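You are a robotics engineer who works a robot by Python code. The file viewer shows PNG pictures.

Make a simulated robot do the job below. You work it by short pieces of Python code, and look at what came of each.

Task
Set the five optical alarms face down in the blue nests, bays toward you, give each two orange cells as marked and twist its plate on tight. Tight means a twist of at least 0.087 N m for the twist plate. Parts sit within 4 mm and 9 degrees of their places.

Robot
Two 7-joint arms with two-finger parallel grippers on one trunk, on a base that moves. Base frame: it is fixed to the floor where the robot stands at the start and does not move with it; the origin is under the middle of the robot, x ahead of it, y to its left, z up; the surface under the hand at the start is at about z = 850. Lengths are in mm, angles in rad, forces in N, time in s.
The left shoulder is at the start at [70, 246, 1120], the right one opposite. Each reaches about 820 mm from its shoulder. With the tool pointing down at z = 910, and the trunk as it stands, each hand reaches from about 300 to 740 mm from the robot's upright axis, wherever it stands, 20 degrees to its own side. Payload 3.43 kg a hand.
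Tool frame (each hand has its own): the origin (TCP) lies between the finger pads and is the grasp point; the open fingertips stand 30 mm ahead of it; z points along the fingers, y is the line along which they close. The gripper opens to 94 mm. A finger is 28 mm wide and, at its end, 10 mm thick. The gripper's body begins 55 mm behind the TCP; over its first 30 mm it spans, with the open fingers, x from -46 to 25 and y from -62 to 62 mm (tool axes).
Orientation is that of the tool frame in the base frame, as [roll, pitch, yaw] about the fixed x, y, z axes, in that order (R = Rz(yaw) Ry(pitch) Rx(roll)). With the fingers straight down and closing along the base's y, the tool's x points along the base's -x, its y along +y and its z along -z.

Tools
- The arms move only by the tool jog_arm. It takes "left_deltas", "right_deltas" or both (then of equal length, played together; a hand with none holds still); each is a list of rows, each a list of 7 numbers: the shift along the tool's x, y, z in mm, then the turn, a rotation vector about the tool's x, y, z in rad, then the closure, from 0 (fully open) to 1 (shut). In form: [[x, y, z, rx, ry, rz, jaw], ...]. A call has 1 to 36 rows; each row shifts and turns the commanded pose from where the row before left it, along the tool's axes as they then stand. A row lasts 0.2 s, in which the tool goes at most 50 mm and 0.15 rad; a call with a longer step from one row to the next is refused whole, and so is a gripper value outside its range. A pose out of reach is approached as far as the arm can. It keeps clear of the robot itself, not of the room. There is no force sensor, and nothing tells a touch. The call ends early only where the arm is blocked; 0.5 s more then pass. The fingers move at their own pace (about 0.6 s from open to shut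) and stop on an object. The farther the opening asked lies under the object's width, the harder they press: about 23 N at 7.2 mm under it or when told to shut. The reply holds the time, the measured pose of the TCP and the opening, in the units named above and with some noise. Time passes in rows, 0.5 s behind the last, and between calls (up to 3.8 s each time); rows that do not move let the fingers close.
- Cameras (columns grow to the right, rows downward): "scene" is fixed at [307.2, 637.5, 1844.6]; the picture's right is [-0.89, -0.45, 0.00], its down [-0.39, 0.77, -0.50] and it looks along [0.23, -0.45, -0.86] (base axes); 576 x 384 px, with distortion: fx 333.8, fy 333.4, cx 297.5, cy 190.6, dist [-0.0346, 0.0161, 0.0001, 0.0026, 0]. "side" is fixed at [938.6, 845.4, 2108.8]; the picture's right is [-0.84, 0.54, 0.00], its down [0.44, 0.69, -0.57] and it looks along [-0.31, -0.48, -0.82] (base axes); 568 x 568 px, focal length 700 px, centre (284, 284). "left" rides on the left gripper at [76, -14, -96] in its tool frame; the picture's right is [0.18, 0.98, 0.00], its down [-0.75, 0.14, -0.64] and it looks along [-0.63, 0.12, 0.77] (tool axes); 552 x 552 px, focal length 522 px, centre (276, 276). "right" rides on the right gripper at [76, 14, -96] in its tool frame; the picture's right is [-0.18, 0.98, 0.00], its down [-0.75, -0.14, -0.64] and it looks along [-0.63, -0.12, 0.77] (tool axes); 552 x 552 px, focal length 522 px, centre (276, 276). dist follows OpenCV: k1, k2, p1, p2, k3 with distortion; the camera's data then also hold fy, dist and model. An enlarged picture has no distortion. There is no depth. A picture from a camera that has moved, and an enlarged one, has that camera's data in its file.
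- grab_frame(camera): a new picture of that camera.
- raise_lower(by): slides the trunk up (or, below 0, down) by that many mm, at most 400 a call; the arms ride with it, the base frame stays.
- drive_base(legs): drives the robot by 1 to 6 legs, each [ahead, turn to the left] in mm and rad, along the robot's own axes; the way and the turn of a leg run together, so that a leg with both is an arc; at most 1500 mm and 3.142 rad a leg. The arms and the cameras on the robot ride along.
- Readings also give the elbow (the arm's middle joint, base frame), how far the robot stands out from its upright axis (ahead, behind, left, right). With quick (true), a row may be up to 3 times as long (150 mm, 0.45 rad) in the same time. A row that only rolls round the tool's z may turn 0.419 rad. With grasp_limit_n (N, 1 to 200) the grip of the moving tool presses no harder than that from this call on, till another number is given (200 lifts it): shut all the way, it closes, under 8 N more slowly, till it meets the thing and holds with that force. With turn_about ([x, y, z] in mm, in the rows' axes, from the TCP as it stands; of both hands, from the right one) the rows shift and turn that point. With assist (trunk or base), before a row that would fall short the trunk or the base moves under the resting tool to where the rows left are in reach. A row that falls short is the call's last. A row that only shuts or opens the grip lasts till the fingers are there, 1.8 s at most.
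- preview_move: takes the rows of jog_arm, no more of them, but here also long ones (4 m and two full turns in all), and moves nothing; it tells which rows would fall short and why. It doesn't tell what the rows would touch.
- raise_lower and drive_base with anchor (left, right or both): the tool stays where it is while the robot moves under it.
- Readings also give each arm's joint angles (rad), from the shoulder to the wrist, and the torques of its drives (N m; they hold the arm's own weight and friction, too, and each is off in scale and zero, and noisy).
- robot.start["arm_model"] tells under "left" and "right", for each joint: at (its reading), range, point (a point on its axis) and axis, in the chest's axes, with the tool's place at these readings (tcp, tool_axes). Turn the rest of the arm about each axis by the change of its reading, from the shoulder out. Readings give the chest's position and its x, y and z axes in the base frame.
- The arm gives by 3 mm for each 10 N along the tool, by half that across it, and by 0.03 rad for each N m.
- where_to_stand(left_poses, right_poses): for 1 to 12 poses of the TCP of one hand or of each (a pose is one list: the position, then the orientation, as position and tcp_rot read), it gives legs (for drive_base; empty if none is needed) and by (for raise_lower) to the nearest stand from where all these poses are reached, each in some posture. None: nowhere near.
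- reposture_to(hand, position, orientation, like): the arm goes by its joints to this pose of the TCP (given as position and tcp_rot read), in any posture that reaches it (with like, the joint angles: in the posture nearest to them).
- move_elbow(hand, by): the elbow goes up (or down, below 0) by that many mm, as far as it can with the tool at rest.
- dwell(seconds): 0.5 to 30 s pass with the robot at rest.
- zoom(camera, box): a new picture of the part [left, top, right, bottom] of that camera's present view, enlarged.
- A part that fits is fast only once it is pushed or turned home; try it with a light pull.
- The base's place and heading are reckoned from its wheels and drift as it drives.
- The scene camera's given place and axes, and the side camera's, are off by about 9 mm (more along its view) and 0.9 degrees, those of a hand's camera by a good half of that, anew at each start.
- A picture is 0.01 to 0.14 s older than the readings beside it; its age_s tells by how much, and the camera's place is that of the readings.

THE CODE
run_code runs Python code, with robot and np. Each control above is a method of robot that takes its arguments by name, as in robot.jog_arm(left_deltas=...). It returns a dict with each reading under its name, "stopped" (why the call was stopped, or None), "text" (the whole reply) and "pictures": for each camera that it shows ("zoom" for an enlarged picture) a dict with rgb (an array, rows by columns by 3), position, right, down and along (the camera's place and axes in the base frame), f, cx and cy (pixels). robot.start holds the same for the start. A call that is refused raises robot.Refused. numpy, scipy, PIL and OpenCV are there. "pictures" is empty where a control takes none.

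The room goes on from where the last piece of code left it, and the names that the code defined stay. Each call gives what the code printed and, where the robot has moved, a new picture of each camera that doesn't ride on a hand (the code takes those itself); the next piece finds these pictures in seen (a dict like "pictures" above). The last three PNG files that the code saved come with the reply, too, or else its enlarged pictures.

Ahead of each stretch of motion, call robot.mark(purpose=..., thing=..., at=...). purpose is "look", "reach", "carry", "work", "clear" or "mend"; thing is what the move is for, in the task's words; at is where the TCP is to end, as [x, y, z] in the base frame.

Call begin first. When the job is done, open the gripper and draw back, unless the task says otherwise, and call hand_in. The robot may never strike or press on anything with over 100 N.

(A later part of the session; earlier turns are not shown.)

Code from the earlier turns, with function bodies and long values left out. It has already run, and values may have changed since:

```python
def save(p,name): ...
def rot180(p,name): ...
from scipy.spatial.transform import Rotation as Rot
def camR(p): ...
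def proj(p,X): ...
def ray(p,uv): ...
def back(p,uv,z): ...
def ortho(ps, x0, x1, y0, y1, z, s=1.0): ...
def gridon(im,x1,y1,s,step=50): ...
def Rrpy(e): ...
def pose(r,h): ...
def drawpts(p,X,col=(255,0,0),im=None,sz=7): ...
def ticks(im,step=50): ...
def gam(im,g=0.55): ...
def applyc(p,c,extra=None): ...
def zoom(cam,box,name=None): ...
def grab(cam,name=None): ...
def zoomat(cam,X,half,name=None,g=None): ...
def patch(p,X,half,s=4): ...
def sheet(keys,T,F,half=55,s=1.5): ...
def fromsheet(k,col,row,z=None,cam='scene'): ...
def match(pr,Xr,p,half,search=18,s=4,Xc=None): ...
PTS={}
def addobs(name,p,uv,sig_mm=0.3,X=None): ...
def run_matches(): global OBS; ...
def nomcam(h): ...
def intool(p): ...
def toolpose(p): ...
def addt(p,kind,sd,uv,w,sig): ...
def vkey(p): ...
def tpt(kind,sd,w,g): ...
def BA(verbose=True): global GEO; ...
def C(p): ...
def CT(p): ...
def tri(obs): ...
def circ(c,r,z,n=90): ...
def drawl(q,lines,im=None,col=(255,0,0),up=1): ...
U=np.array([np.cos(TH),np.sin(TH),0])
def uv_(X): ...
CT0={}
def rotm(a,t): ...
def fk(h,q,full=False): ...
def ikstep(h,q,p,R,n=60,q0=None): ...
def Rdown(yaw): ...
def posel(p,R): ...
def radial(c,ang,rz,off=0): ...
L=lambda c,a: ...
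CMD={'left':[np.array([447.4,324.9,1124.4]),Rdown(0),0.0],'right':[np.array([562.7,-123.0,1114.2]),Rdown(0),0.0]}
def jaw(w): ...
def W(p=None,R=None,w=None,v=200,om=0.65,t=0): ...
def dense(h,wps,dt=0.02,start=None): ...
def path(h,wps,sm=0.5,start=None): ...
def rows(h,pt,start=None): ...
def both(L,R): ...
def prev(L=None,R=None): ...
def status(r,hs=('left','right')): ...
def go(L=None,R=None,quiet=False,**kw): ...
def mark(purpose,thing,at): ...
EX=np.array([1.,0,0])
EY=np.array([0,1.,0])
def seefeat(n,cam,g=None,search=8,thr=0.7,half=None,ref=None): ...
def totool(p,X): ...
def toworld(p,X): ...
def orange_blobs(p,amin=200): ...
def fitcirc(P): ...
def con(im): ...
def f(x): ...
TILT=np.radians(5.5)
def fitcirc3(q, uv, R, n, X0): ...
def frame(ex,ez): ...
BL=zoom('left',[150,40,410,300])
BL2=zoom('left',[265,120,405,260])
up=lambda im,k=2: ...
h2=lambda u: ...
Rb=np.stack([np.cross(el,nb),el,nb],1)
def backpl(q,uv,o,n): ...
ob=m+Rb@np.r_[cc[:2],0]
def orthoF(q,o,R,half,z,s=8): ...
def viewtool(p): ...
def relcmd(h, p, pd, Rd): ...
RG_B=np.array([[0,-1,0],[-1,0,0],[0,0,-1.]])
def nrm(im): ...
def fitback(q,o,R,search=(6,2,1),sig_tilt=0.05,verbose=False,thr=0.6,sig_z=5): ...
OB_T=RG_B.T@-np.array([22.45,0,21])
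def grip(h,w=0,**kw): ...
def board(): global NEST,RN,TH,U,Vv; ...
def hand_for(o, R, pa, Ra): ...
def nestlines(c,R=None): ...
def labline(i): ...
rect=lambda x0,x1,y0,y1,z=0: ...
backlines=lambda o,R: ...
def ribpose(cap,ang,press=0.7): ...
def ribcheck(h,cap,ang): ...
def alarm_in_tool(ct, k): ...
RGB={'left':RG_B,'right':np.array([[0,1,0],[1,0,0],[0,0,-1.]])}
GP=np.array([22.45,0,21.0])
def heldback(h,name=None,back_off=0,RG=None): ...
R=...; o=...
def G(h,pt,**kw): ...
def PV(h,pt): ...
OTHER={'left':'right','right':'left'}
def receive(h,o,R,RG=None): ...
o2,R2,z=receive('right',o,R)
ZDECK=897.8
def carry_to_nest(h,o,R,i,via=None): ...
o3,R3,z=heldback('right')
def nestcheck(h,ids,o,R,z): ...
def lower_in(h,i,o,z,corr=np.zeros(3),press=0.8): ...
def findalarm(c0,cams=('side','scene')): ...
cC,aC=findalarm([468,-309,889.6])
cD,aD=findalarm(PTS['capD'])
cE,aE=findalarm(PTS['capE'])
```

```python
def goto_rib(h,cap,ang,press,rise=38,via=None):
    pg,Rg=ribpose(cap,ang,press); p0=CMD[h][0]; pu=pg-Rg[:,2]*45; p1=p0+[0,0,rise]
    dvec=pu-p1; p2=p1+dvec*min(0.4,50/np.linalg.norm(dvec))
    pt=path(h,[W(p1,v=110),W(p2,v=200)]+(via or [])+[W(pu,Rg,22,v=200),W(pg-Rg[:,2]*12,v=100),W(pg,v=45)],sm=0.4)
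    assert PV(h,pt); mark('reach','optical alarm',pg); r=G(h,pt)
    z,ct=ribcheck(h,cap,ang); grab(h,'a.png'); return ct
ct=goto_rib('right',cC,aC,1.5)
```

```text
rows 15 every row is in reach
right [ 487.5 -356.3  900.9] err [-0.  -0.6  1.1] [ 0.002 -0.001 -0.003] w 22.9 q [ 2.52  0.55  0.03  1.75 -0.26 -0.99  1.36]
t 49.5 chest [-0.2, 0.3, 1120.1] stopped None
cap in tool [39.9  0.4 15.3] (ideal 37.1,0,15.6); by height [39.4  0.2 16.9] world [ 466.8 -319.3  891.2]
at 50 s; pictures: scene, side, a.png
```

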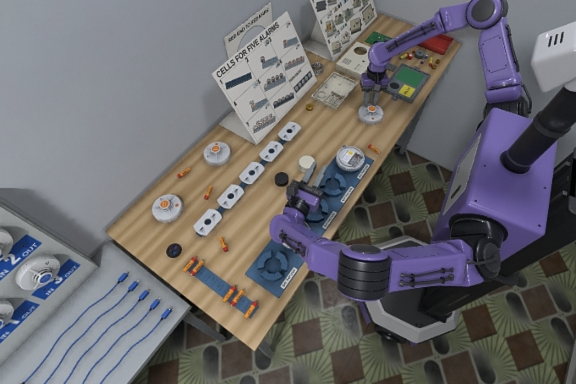

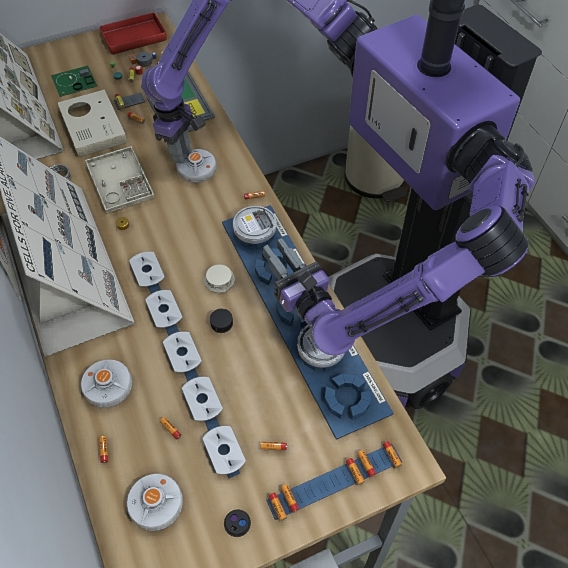

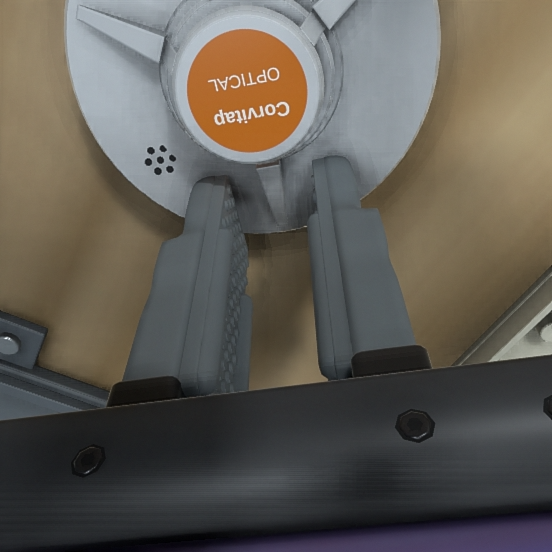

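```python
def pinch(h,cap,ang):
    r=grip(h); assert 3.5<r[h+'_grip_width']<6
    z,ct=ribcheck(h,cap,ang); return ct
def flip(h,ct,k,H,RG=None,Rbase=np.eye(3),liftdir=np.zeros(3),tr=2.2):
    g=OTHER[h]; RG=RGB[g] if RG is None else RG; s=1 if h=='left' else -1
    oT,RT=alarm_in_tool(ct,k)
    RgH=Rbase@rotm(EX,-s*np.pi/2)@Rdown(s*np.pi/2)@rotm(EY,TILT); pgH=H-RgH@oT; RbH=RgH@RT
    pr_=H+RbH@(GP+[0,0,45]); Rr_=RbH@RG; p0=CMD[h][0]
    d={h:path(h,[W(p0+[0,0,22],v=70),W(p0+[0,0,70]+liftdir,v=150),W(pgH,RgH,v=170,om=0.6)],sm=0.6),g:path(g,[W(pr_,Rr_,67,t=tr)],sm=0.6)}
    assert prev(d['left'],d['right']).startswith('every')
    mark('carry','optical alarm',pgH); r=go(d['left'],d['right']); assert r[h+'_grip_width']>3.5
    return heldback(g,'a.png',45,RG)
ct=pinch('right',cC,aC)
o,R,z=flip('right',ct,0,np.array([500,45,1060.]),liftdir=np.array([0,20,0]),tr=3); print(o)
```

```text
right [ 487.5 -356.2  901.1] err [-0.  -0.5  1.3] [ 0.004 -0.001 -0.001] w 4.7 q [ 2.52  0.55  0.03  1.75 -0.26 -0.99  1.36]
t 50.1 chest [-0.4, 0.4, 1120.1] stopped None
cap in tool [40.2  0.2 15.6] (ideal 37.1,0,15.6); by height [39.6  0.  17.2] world [ 466.5 -319.   891.2]
rows 21 every row is in reach
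left [ 499.7  111.1 1081.2] err [-0.3  0.1 -1.3] [-0.003  0.003  0.   ] w 66.8 q [ 2.37  0.72  0.39  1.81  1.25 -1.33 -0.32]
right [ 499.8   -5.6 1020.1] err [0.  0.1 1.6] [-0.     0.003 -0.002] w 4.7 q [ 1.79  0.72  0.96  1.75  1.02 -0.97  1.03]
t 54.8 chest [-0.1, 0.3, 1119.9] stopped None
fitback n 17 res 0.014 shift [ 1.19 -0.01 -0.18] [-0.12 -0.59  0.08]
[5.36447387e-03 2.12642674e+01 6.61819438e+01]
at 55 s; pictures: scene, side, a.png
```

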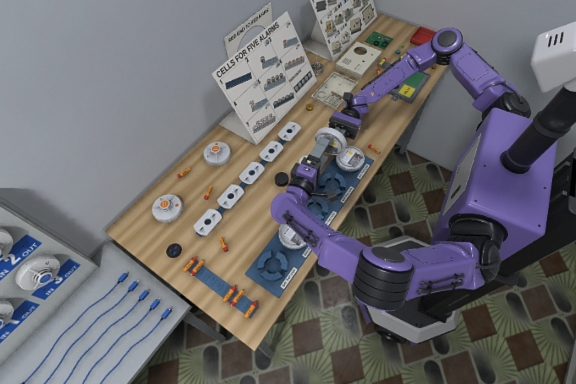

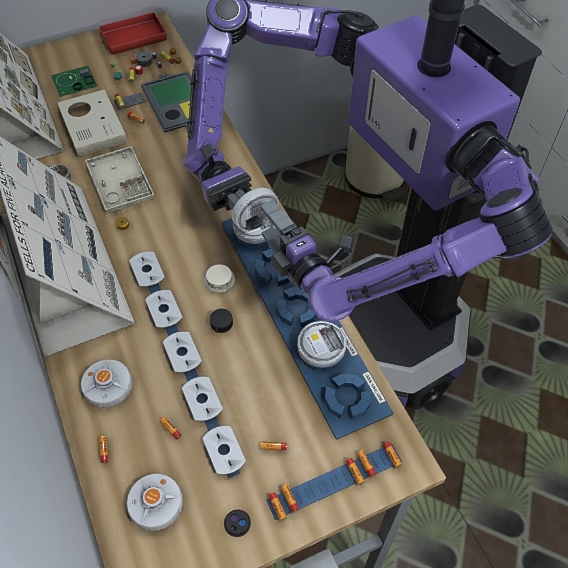

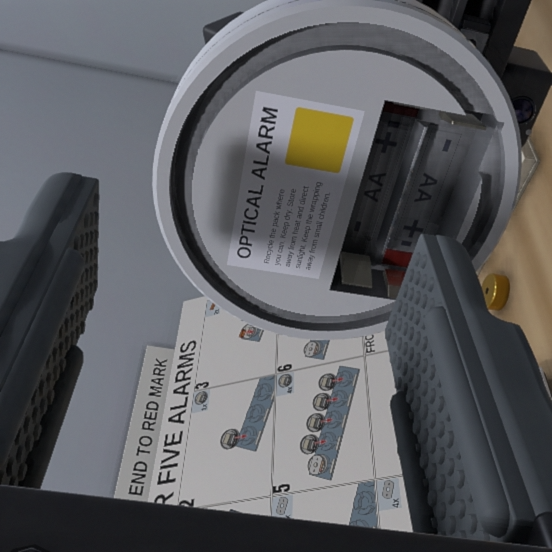

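```python
o2,R2,z=receive('left',o,R); print(o2)
pn,Rn=carry_to_nest('left',o2,R2,1)
o3,R3,z=heldback('left'); print(o3,'alarm now',toworld(z,o3),NEST[1])
zz=nestcheck('left',[1],o3,R3,z)
```

```text
rows 5 every row is in reach
left [ 499.5   67.  1082.7] err [-0.6  0.7 -0.3] [-0.001 -0.001  0.003] w 66.8 q [ 2.32  0.65  0.48  1.82  1.31 -1.23 -0.4 ]
t 56.2 chest [0.1, 0.2, 1119.9] stopped None
fitback n 17 res 0.012 shift [ 0.78 -0.34  0.37] [-0.04 -0.2   0.32]
grip point error [-0.71  0.2  -0.44]
left [ 499.7   66.8 1082.9] err [-0.4  0.5 -0.1] [-0.001  0.001  0.003] w 53.0 q [ 2.32  0.65  0.48  1.82  1.31 -1.23 -0.4 ]
t 57.2 chest [0.1, 0.2, 1119.9] stopped None
right [ 499.7  -54.5 1013.6] err [-0.1  1.  -0.1] [ 0.003 -0.004 -0.003] w 22.1 q [ 1.82  0.83  0.9   1.75  0.97 -1.08  1.11]
t 59.4 chest [-0.0, 0.2, 1119.9] stopped None
fitback n 17 res 0.011 shift [ 0.73 -0.25  0.43] [-0.01 -0.21  0.28]
[ 0.2483881  21.71772108 20.5725322 ]
rows 21 every row is in reach
left [531.3 393.5 944.1] err [-0.5 -0.4 -1.2] [-0.001 -0.004 -0.003] w 53.0 q [ 2.36 -0.09 -0.51  1.57  0.82 -1.11  1.09]
t 64.0 chest [0.0, 0.9, 1121.4] stopped None
fitback n 17 res 0.024 shift [ 0.79 -0.54  0.66] [-0.23 -0.45  0.22]
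[ 0.54216869 21.6579798  20.33614417] alarm now [508.97165777 396.60458107 923.73929259] [510.2091686  396.59384117 876.28893862]
at 64 s; pictures: scene, side, a.png, side.png, scene.png
```

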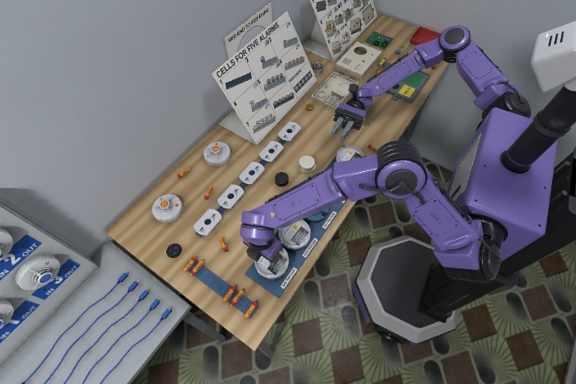

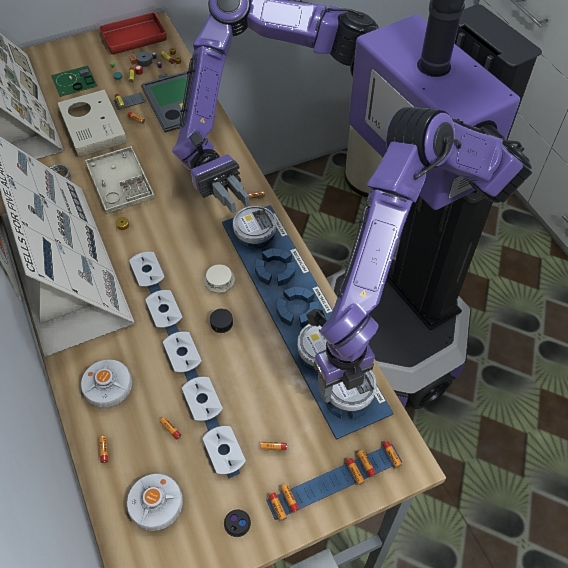

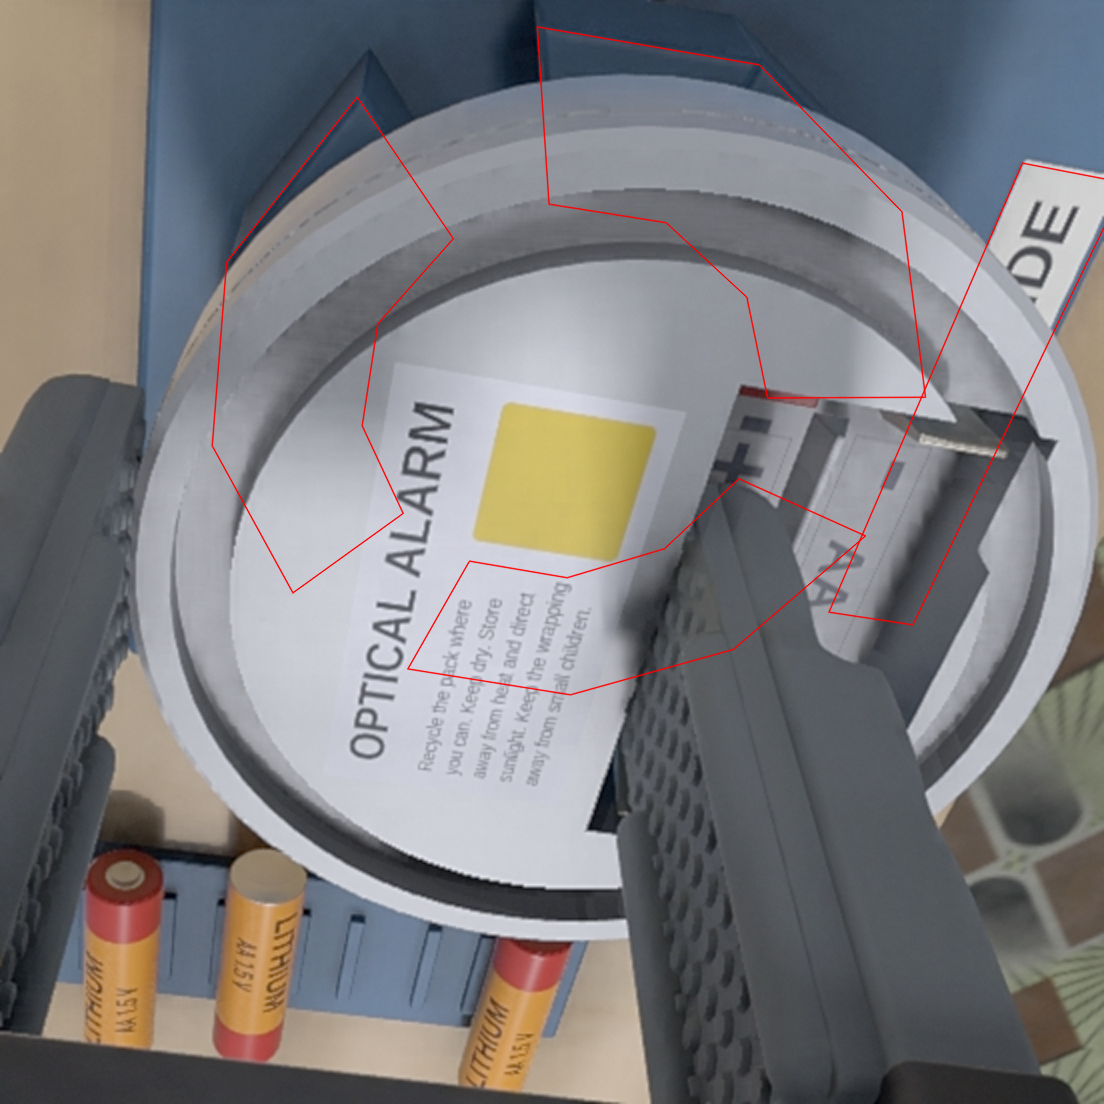

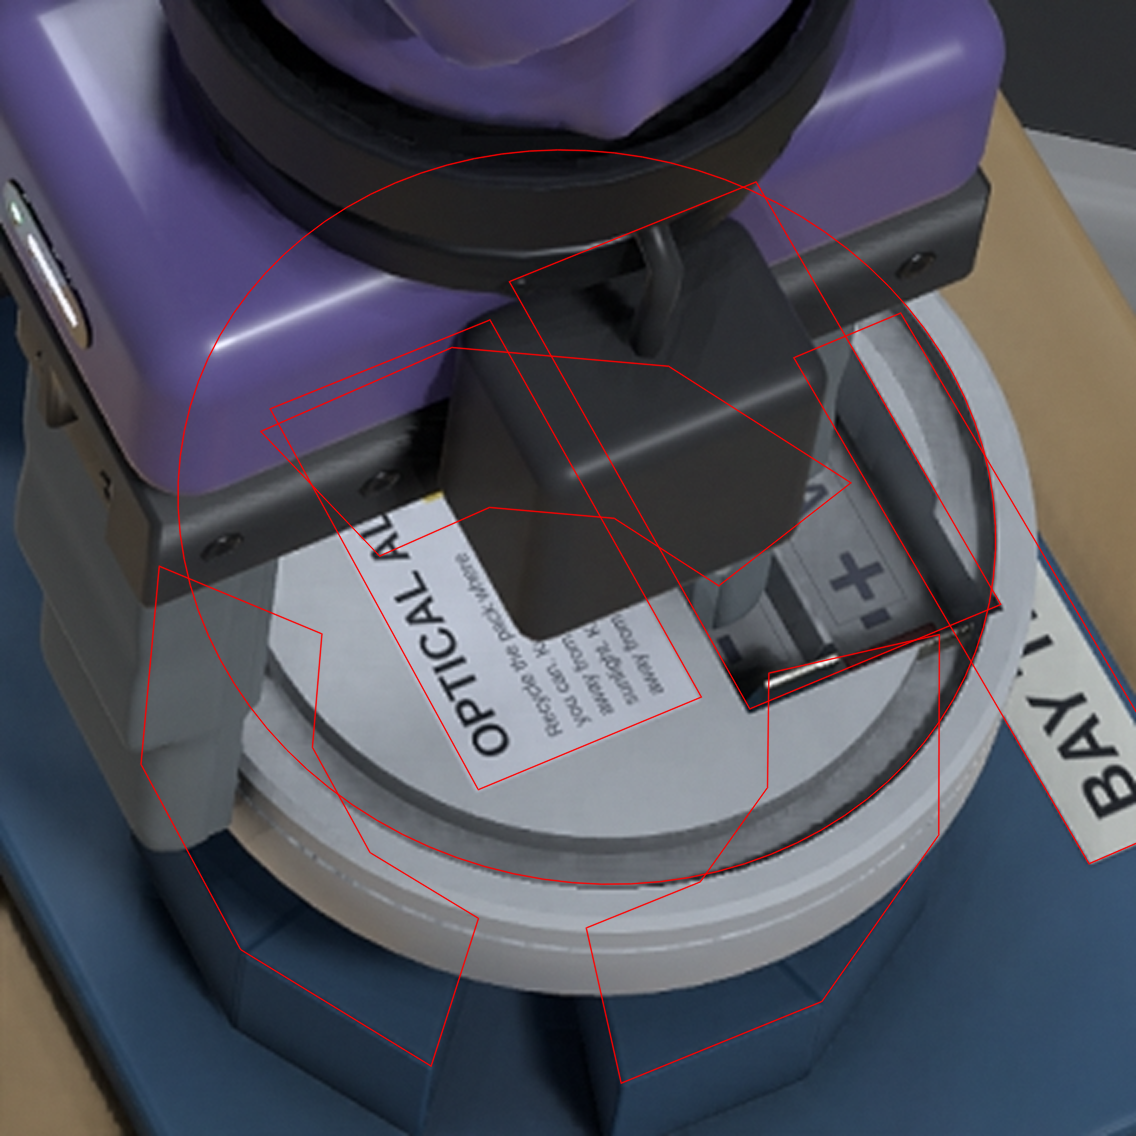

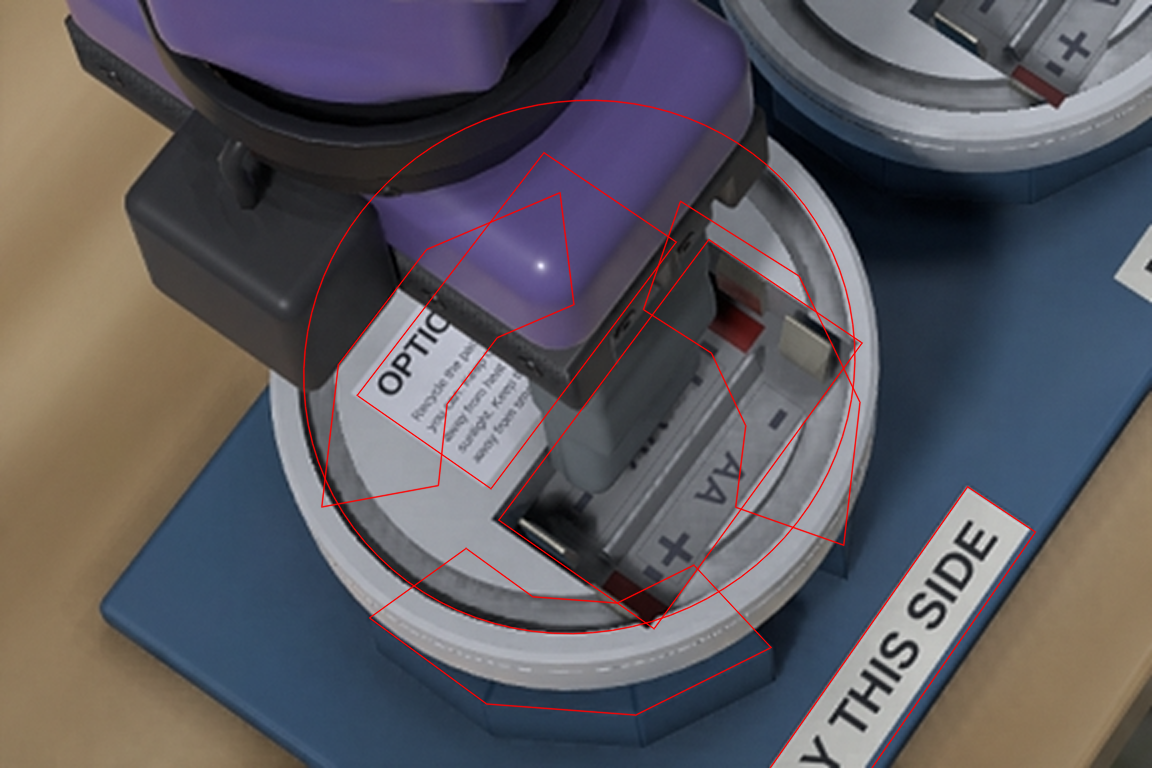

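```python
lower_in('left',1,o3,z,corr=np.array([0.3,0,0]))
BZ=zoom('left',[300,100,500,300],'a.png')
```

```text
left [531.7 393.8 918.5] err [-1.1 -0.1 -0.1] [ 0.002 -0.002 -0.005] w 53.0 q [ 2.31 -0.08 -0.5   1.57  0.82 -1.05  1.06]
t 65.5 chest [-0.2, 0.8, 1121.4] stopped None
fitback n 17 res 0.024 shift [ 0.8  -0.55  0.67] [-0.23 -0.47  0.23]
seated [1.3 1.6 0.2] slip [ 0.01 -0.   -0.01]
left [532.  393.9 918.2] err [-0.8  0.  -0.4] [ 0.001 -0.001 -0.003] w 66.4 q [ 2.31 -0.08 -0.5   1.57  0.82 -1.05  1.07]
t 66.1 chest [-0.1, 0.9, 1121.4] stopped None
fitback n 17 res 0.023 shift [ 0.65 -0.53  0.6 ] [-0.02 -0.23  0.21]
after [-0.02  0.15  0.08] [511.  395.7 898. ] [-0.03 -0.08 -0.27]
at 66 s; pictures: scene, side, a.png
```

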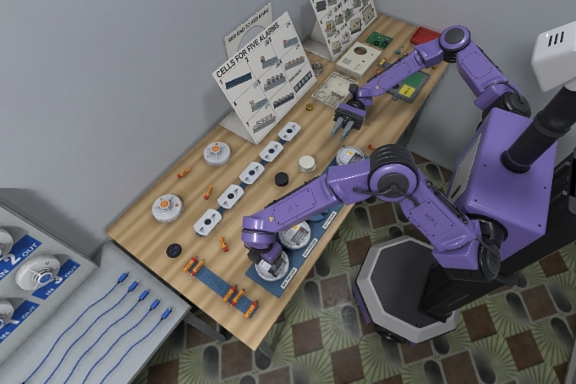

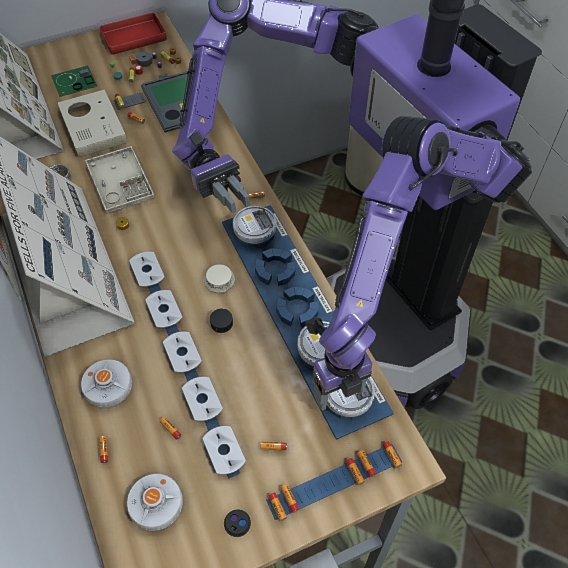

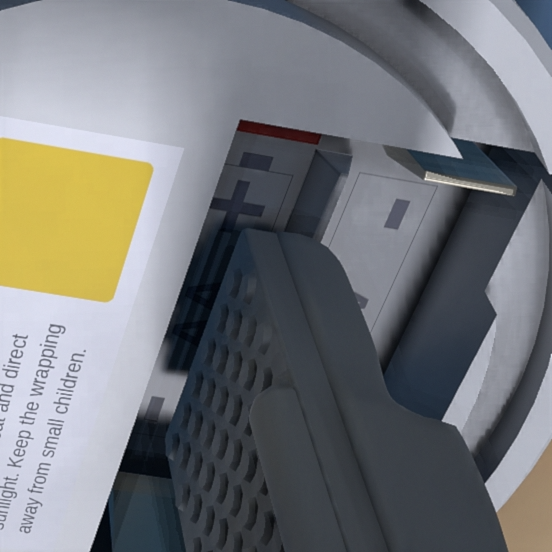

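```python
N5=np.r_[NEST[5][:2],ZDECK]
bayc=lambda i:np.r_[NEST[i][:2],ZDECK-8]-20*U
v1=zoomat('side',bayc(5),40); v2=zoomat('scene',bayc(5),40)
save(ticks(up(gam(v1['rgb'],0.7)),100),'a.png'); save(ticks(up(gam(v2['rgb'],0.7)),100),'b.png'); save(ticks(up(gam(BZ['rgb'],0.7)),100),'c.png')
```

```text
at 66 s; pictures: a.png, b.png, c.png
```

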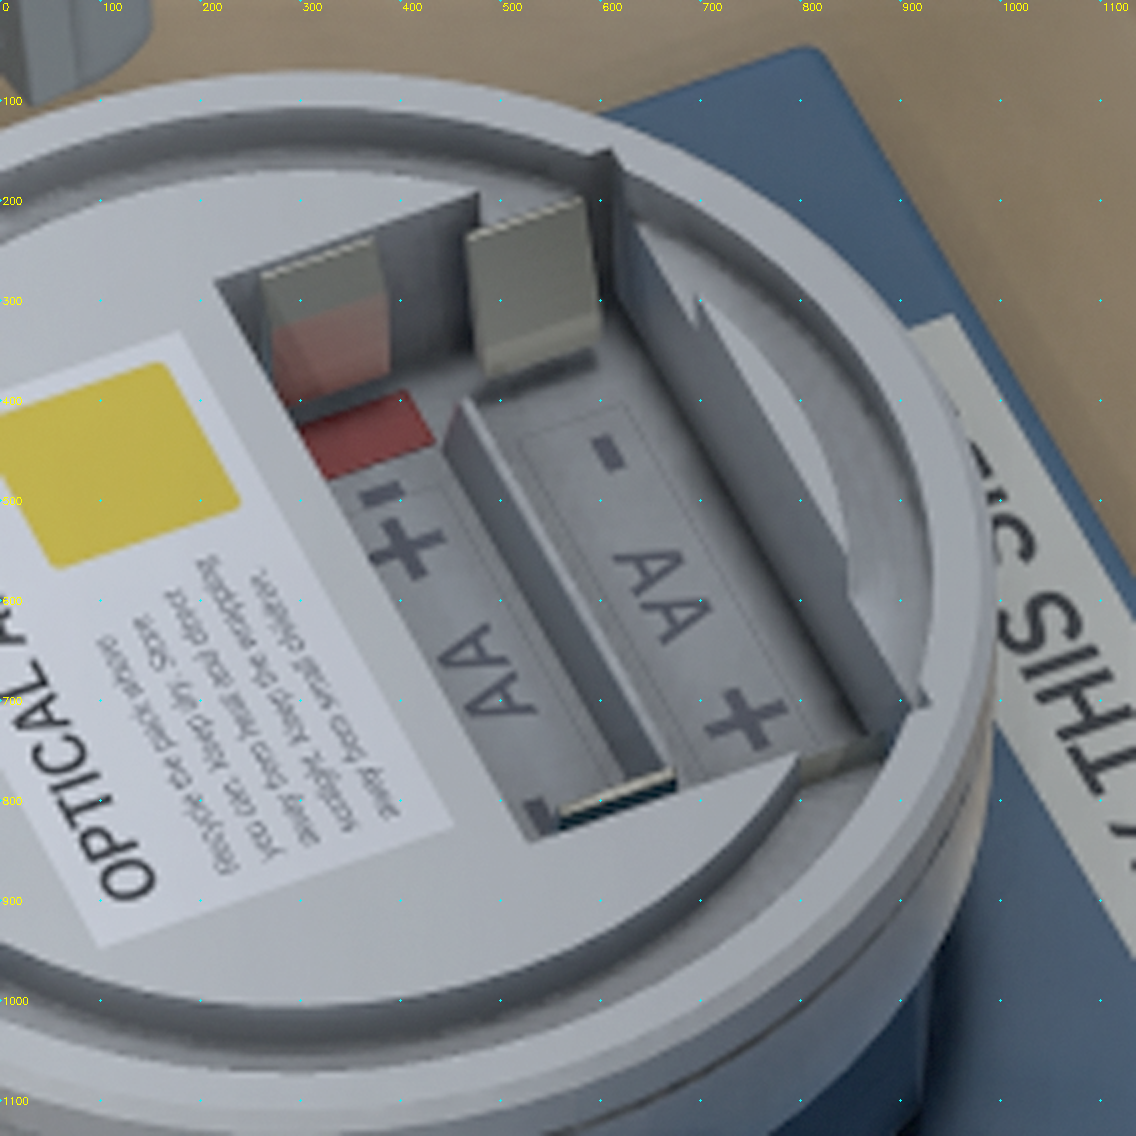

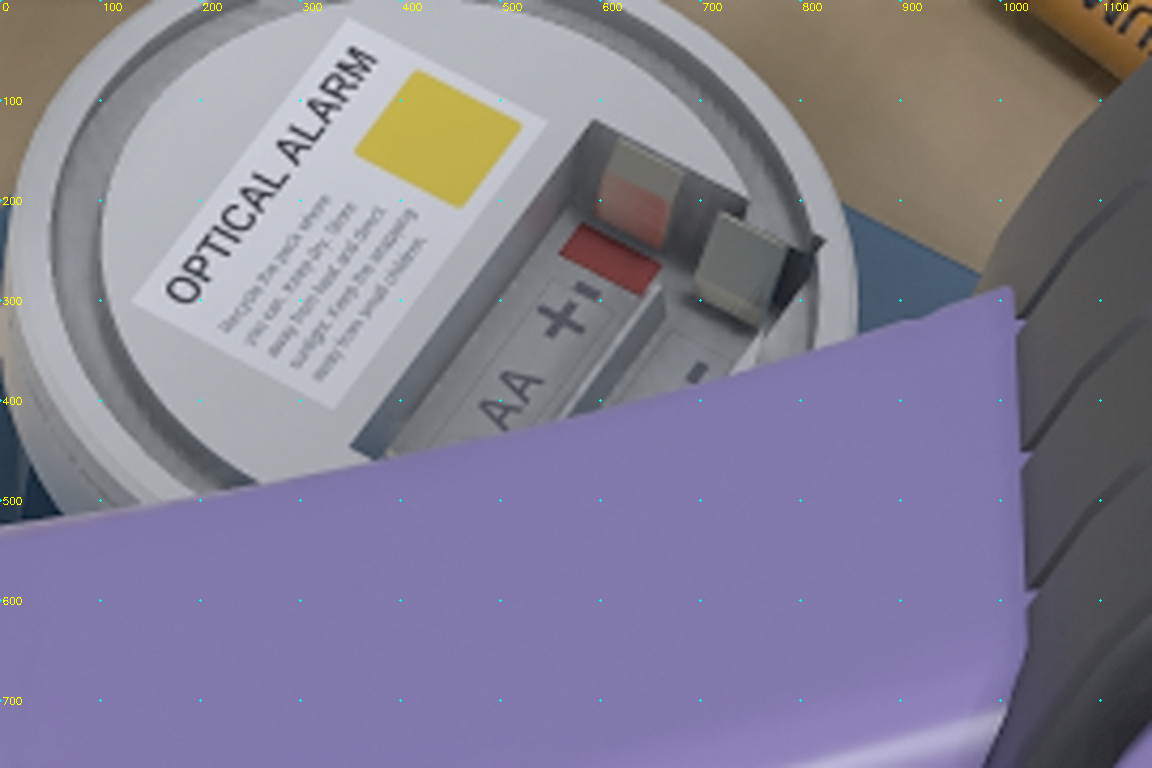

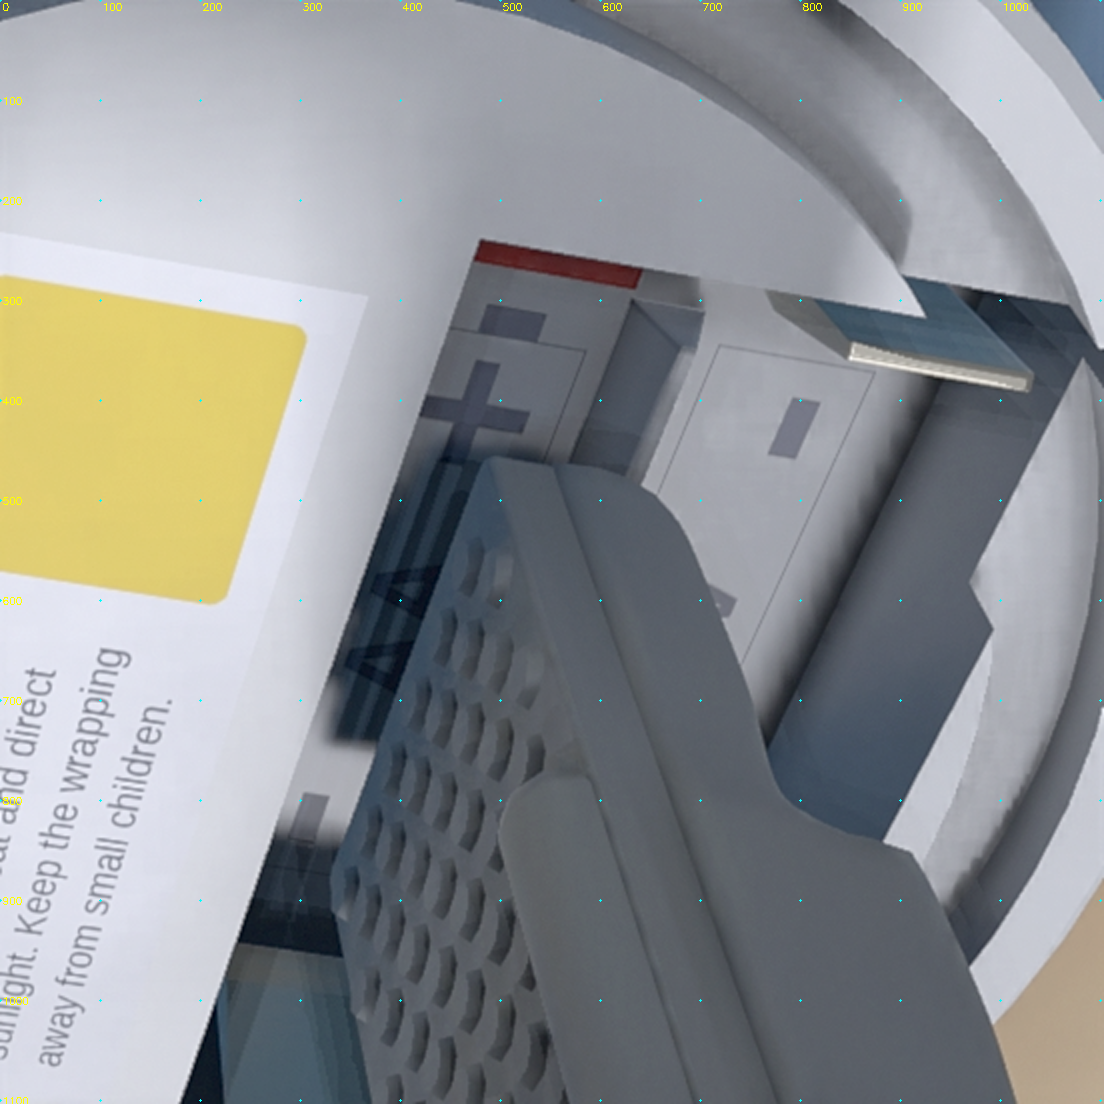

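```python
fr={}
fr['BL2']=(C(BL2),)+fitback(C(BL),ob,Rb,verbose=True)
o5,R5,z5=heldback('left'); fr['BZ']=(CT(BZ),o5,R5)
fr['v1']=(C(v1),)+fitback(C(v1),N5,RN,verbose=True,sig_tilt=0.001,sig_z=0.2)
fr['v2']=(C(v2),)+fitback(C(v2),N5,RN,verbose=True,sig_tilt=0.001,sig_z=0.2)
def triB(obs):
    A=np.zeros((3,3));b=np.zeros(3);L_=[]
    for k,uv,sym in obs:
        q,o,R=fr[k]; c=(q['position']-o)@R; d=ray(q,np.array(uv)/2)@R
        if sym: c=np.array([-40.8-c[0],-c[1],c[2]]); d=d*[-1,-1,1]
        M=np.eye(3)-np.outer(d,d); A+=M; b+=M@c; L_.append((c,d))
    X=np.linalg.solve(A,b); return np.round(X,1),[round(float(np.linalg.norm(np.cross(d,X-c))),2) for c,d in L_]
print('neg top in',triB([('v1',(468,238),0),('v2',(722,212),0),('BZ',(850,360),0),('BL2',(658,196),0),('BL2',(296,990),1)]))
print('neg top out',triB([('v1',(583,202),0),('v2',(786,245),0),('BZ',(1028,391),0),('BL2',(828,227),0),('BL2',(139,968),1)]))
print('neg knee',triB([('v1',(480,352),0),('v2',(699,275),0),('BZ',(777,311),0)]))
print('neg bot in',triB([('v1',(486,380),0),('v2',(693,290),0),('BL2',(298,825),1)]))
print('neg bot out',triB([('v1',(600,340),0),('v2',(758,330),0),('BL2',(147,800),1)]))
print('pos top',triB([('v1',(373,240),0),('v2',(683,172),0),('BL2',(386,1043),1)]),triB([('v1',(260,277),0),('v2',(618,137),0),('BL2',(533,1066),1)]))
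print('pos knee',triB([('v1',(386,293),0),('v2',(671,207),0),('BL2',(388,978),1)]),triB([('v1',(273,330),0),('v2',(605,172),0),('BL2',(538,1001),1)]))
print('pos bot',triB([('v1',(390,373),0),('v2',(662,249),0),('BL2',(382,891),1)]))
print('divider top',triB([('v1',(467,400),0),('v2',(655,287),0),('BL2',(548,190),0),('BZ',(688,350),0)]))
zc=zoomat('left',np.array([583,523,860.]),40,g=grab('left'))
save(gridon(patch(CT0['r5','left'],np.array([738,503,861.]),37.5,12),738+37.5,503+37.5,12,5),'a.png')
save(gridon(patch(CT0['l2','side'],np.array([833,269,858.]),37.5,12),833+37.5,269+37.5,12,5),'b.png')
```

```text
fitback n 17 res 0.001 shift [-0.03  0.03  0.01] [-0.  0. -0.]
fitback n 17 res 0.022 shift [ 0.65 -0.53  0.6 ] [-0.01 -0.21  0.21]
fitback n 11 res 0.029 shift [ 0.15 -0.45  0.01] [-0.01 -0.01  0.02]
fitback n 16 res 0.015 shift [ 0.39 -0.42  0.01] [-0.01 -0.02 -0.06]
neg top in (array([-23.7, -25.3,  -0.7]), [0.29, 0.3, 0.1, 0.01, 0.41])
neg top out (array([-32.5, -25.3,  -0.8]), [0.48, 0.04, 0.08, 0.06, 0.48])
neg knee (array([-23.7, -22.8, -10.5]), [0.46, 0.35, 0.21])
neg bot in (array([-23.6, -22.9, -13.7]), [0.28, 0.24, 0.31])
neg bot out (array([-32.6, -22.9, -14. ]), [0.07, 0.37, 0.41])
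pos top (array([-17.4, -28.1,  -1. ]), [0.25, 0.09, 0.33]) (array([ -8.7, -28.1,  -1. ]), [0.22, 0.01, 0.23])
pos knee (array([-17.6, -26.3,  -5.2]), [0.11, 0.39, 0.5]) (array([ -8.7, -26.1,  -4.8]), [0.05, 0.37, 0.42])
pos bot (array([-17.6, -26.4, -13.8]), [0.25, 0.26, 0.44])
divider top (array([-20.7, -19.5, -11.5]), [0.22, 0.34, 0.21, 0.11])
at 66 s; pictures: a.png, b.png
```

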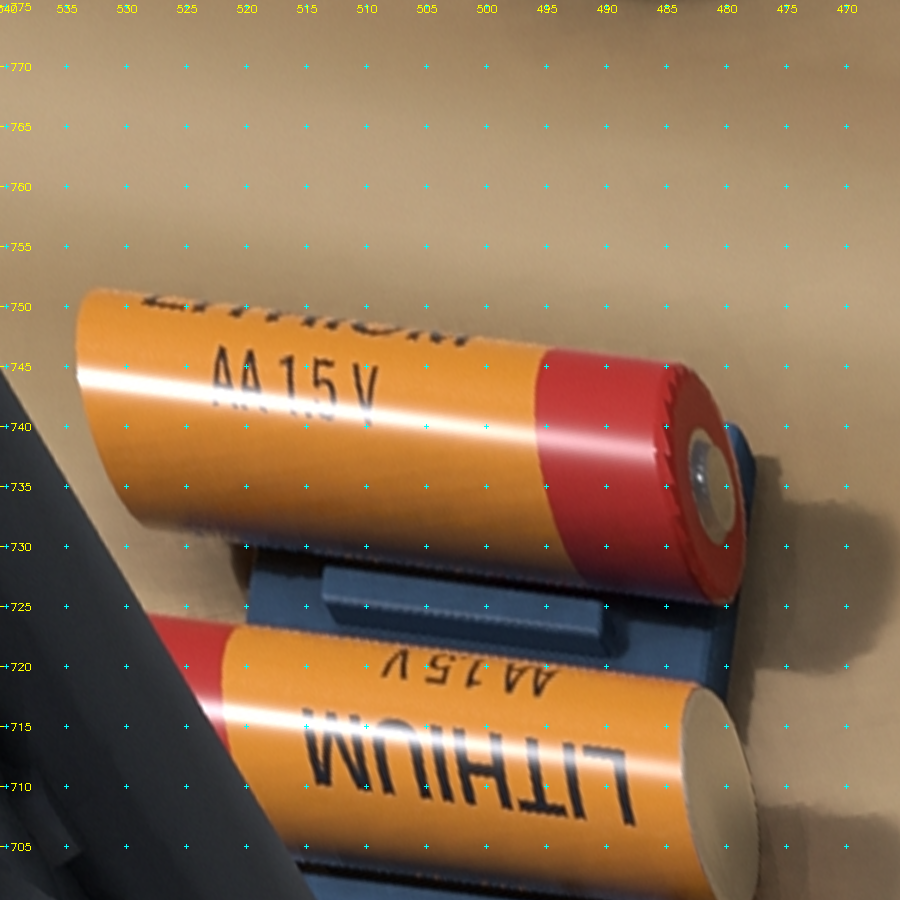

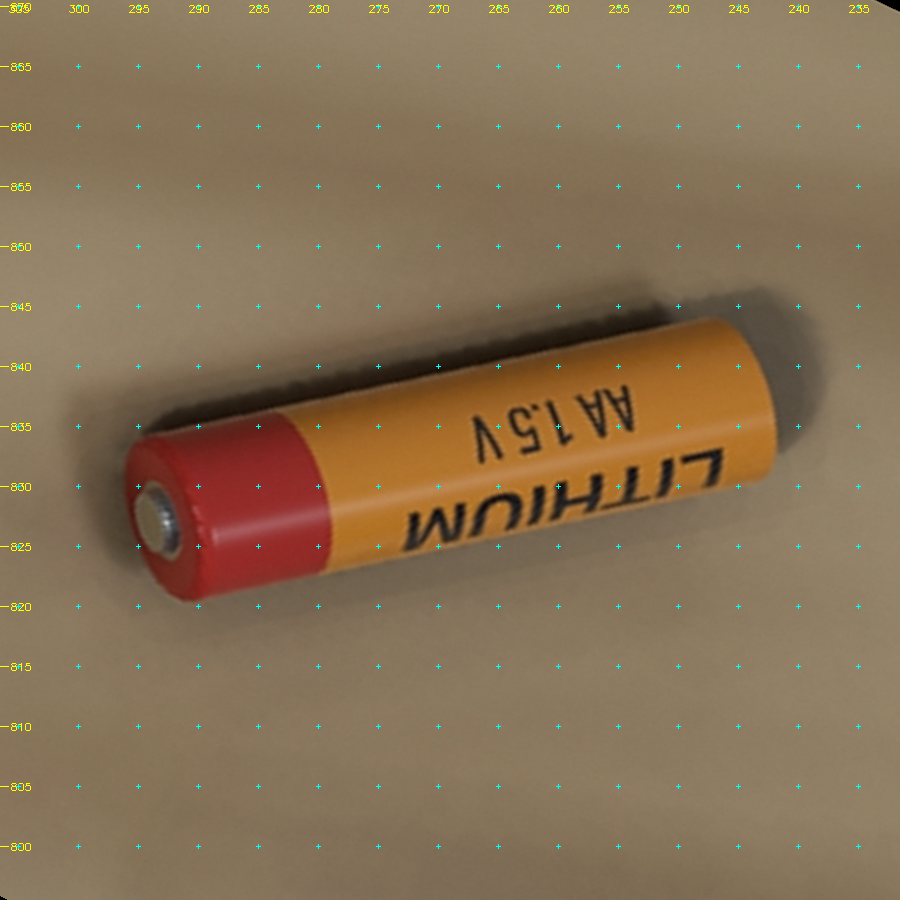

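```python
_path=path
def path(h,wps,sm=0.5,start=None):
    pt=_path(h,wps,sm,start); j0=(start or CMD[h])[2]
    keys=[j0]+[jaw(w['w']) for w in wps if w['w'] is not None]; k=0
    for x in pt:
        while k+1<len(keys) and (abs(keys[k+1]-keys[k])<1e-6 or (x[2]-keys[k])/(keys[k+1]-keys[k])>0.2): k+=1
        x[2]=keys[k]
    pt[-1][2]=keys[-1]
    return pt
fl=[zoom('scene',[l,t,l+180,t+120]) for l in (230,330,396) for t in (60,160,260)]
save(gridon(ortho([C(p) for p in fl],-300,700,-900,800,0,0.7),700,800,0.7,100),'a.png')
fs=[zoom('side',[l,t,l+200,t+200]) for l in (220,368) for t in (50,210,368)]
save(gridon(ortho([C(p) for p in fs],-300,700,-900,800,0,0.7),700,800,0.7,100),'b.png')
D=np.array([235.,0,0])
angE=aE+2*np.pi/3; pgE,RgE=ribpose(cE,angE); pgD,RgD=ribpose(cD,aD)
HF=np.array([640,70,1060.])
def hoposes(h,k,H,RG):
    s=1 if h=='left' else -1; oT,RT=alarm_in_tool(np.array([40.6,0,15.6]),k)
    RgH=rotm(EX,-s*np.pi/2)@Rdown(s*np.pi/2)@rotm(EY,TILT); RbH=RgH@RT
    return H-RgH@oT,RgH,H+RbH@(GP+[0,0,45]),RbH@RG
a,Ra_,b,Rb_=hoposes('left',-2*np.pi/3,HF,RG_B); print(a,b,np.round(Rb_,2))
p3,R3_=hand_for(OB_T,RG_B.T,np.r_[NEST[3][:2],ZDECK],RN)
prev(path('left',[W(CMD['left'][0]+[0,0,45]),W(pgE-D+[0,0,60],RgE),W(pgE-D),W(pgE-D+[0,0,70]),W(a-D,Ra_),W(a-D+[0,50,0]),W(pgD-D+[0,0,50],RgD),W(pgD-D)]))
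prev(R=path('right',[W(b-D,Rb_),W(b-D+[0,45,0]),W(p3-D+[0,0,75],R3_),W(p3-D)]))
RGr=RGB['right']; a2,Ra2,b2,Rb2=hoposes('left',0,HF,RGr); p4,R4_=hand_for(RGr.T@-GP,RGr.T,np.r_[NEST[4][:2],ZDECK],RN)
prev(R=path('right',[W(b2-D,Rb2),W(b2-D+[0,45,0]),W(p4-D+[0,0,75],R4_),W(p4-D)]))
```

```text
[ 640.          120.63684314 1018.09172061] [ 620.55772969    4.         1048.775     ] [[-0.5   0.87  0.  ]
 [-0.   -0.    1.  ]
 [ 0.87  0.5   0.  ]]
rows 47 every row is in reach
rows 31 every row is in reach
rows 35 every row is in reach
at 66 s; pictures: scene, side, a.png, b.png
```

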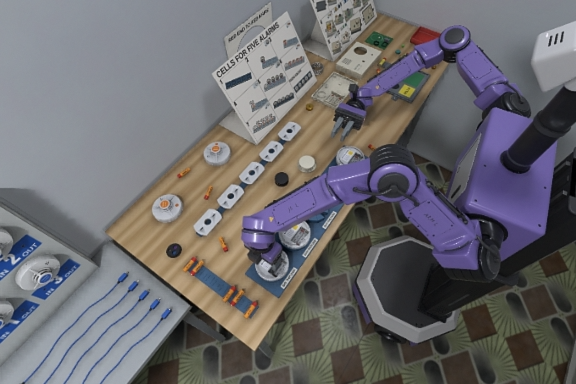

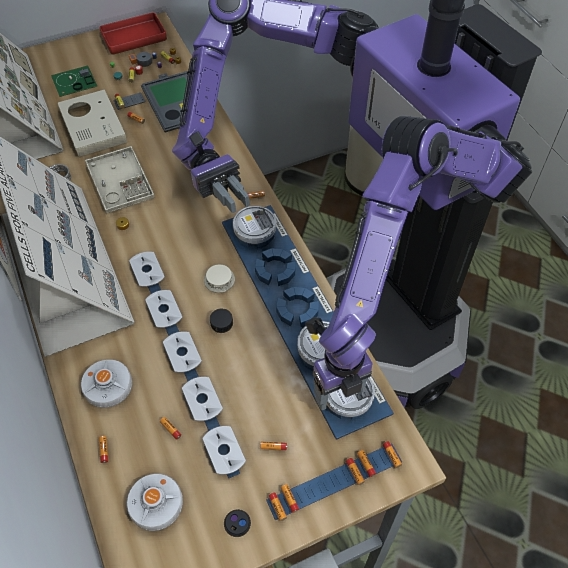

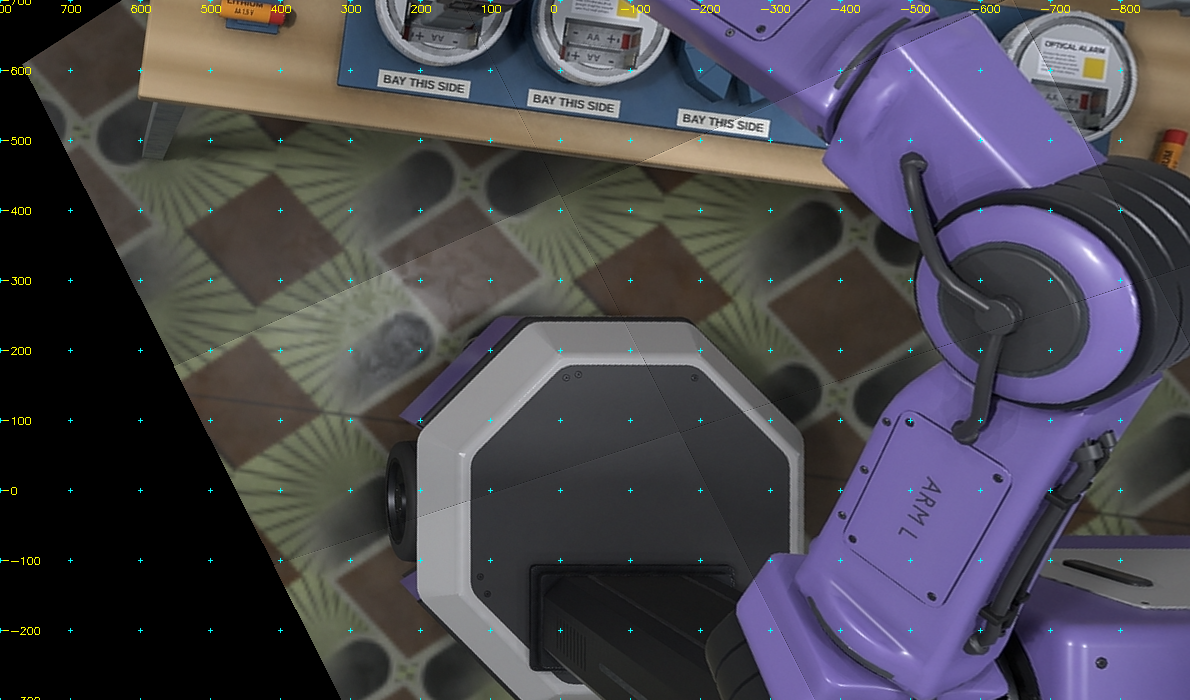

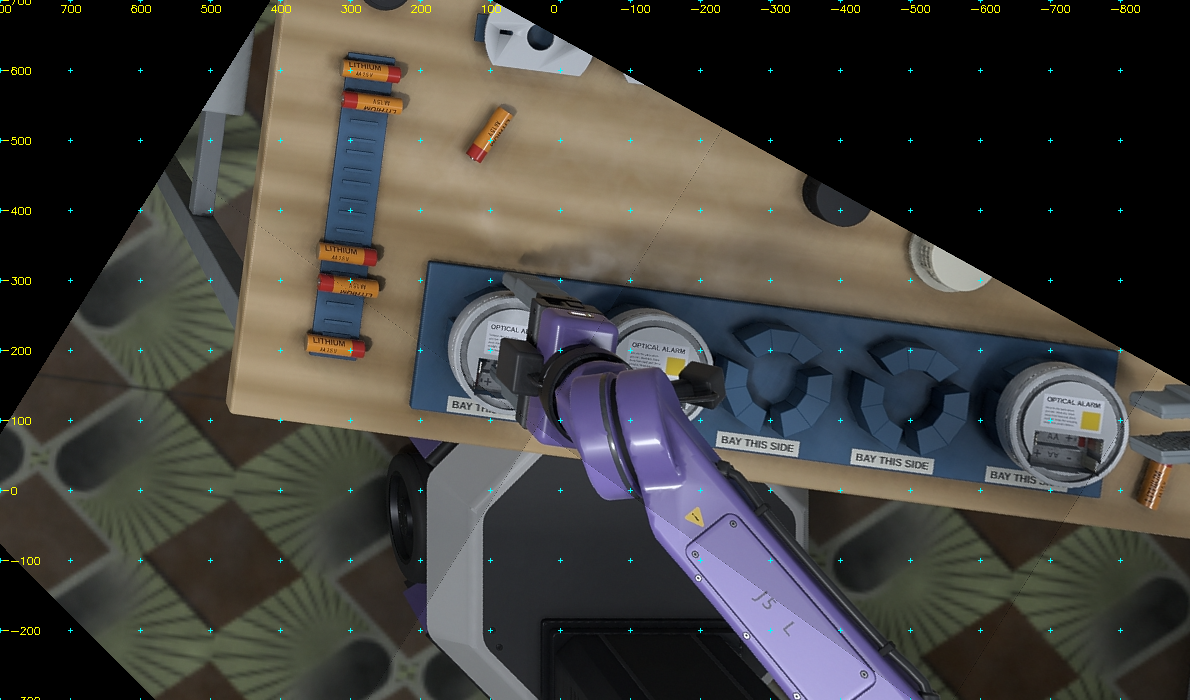

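```python
Rl3=Rdown(np.radians(70))@rotm(EX,np.radians(10)); print(Rl3[:,2])
pl3=np.array([959,241,858.])-Rl3[:,2]*27.5
prev(path('left',[W(CMD['left'][0]+[0,0,45]),W(pl3-D+[0,0,60],Rl3),W(pl3-D)]))
p0=CMD['left'][0]; pu=pgE-D+[0,0,62]
pL=path('left',[W(p0+[0,0,40],v=110),W(p0+[25,0,42],v=160),W(pu,RgE,22,v=160,om=0.7)],sm=0.5)
pR=path('right',[W(b-D,Rb_,67,t=2.2)],sm=0.5)
assert prev(pL,pR).startswith('every')
mark('reach','optical alarm',pgE)
r0=go(pL,pR)
print(r0['stands out'],r0['chest position'],r0['chest axes'],r0['robot x, y, heading'])
r1=robot.drive_base(legs=[[235,0]]); print(r1['text'])
```

```text
[ 0.16317591 -0.05939117 -0.98480775]
rows 12 every row is in reach
rows 15 every row is in reach
left [646.1 398.5 960.9] err [-0.3 -0.  -1.7] [-0.001 -0.003  0.002] w 22.3 q [ 2.06 -0.01 -0.61  0.96  1.06 -1.4   2.57]
right [ 386.2    4.3 1049.4] err [0.6 0.3 0.6] [ 0.005  0.003 -0.002] w 67.4 q [ 1.9   0.97  1.    2.23  0.86 -0.57  0.38]
t 69.6 chest [0.6, -0.2, 1119.8] stopped None
[736.0, 272.0, 463.0, 544.0] [0.6, -0.2, 1119.8] [[1.0, 0.0, -0.0003], [0.0, 1.0, -0.0002], [0.0003, 0.0002, 1.0]] [2.0, 3.4, -0.001]
time_s: 71.8
left_position: [878.2, 396.1, 962.0]
left_tcp_rot: [3.14, -0.097, -0.432]
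left_grip_width: 22.3
left_joint angles: [2.059, -0.009, -0.614, 0.96, 1.058, -1.407, 2.567]
left_joint torques: [18.63, -1.45, -3.6, -7.44, 0.03, -0.14, 0.19]
left_elbow: [568.1, 257.6, 1230.0]
right_position: [618.9, 1.5, 1048.5]
right_tcp_rot: [1.561, -1.052, -3.137]
right_grip_width: 67.4
right_joint angles: [1.899, 0.969, 0.998, 2.234, 0.864, -0.571, 0.38]
right_joint torques: [11.31, 0.04, 8.37, -0.3, 0.27, -0.47, 0.08]
right_elbow: [480.1, -471.3, 1163.9]
trunk travel left (down, up): [-699.0, 141.0]
robot x, y, heading: [234.8, -1.8, 0.001]
stands out: [737.0, 272.0, 463.0, 544.0]
chest position: [233.1, -2.5, 1118.3]
chest axes: [[1.0, -0.0007, -0.0015], [0.0007, 1.0, 0.0], [0.0015, 0.0, 1.0]]
at 72 s; pictures: scene, side
```

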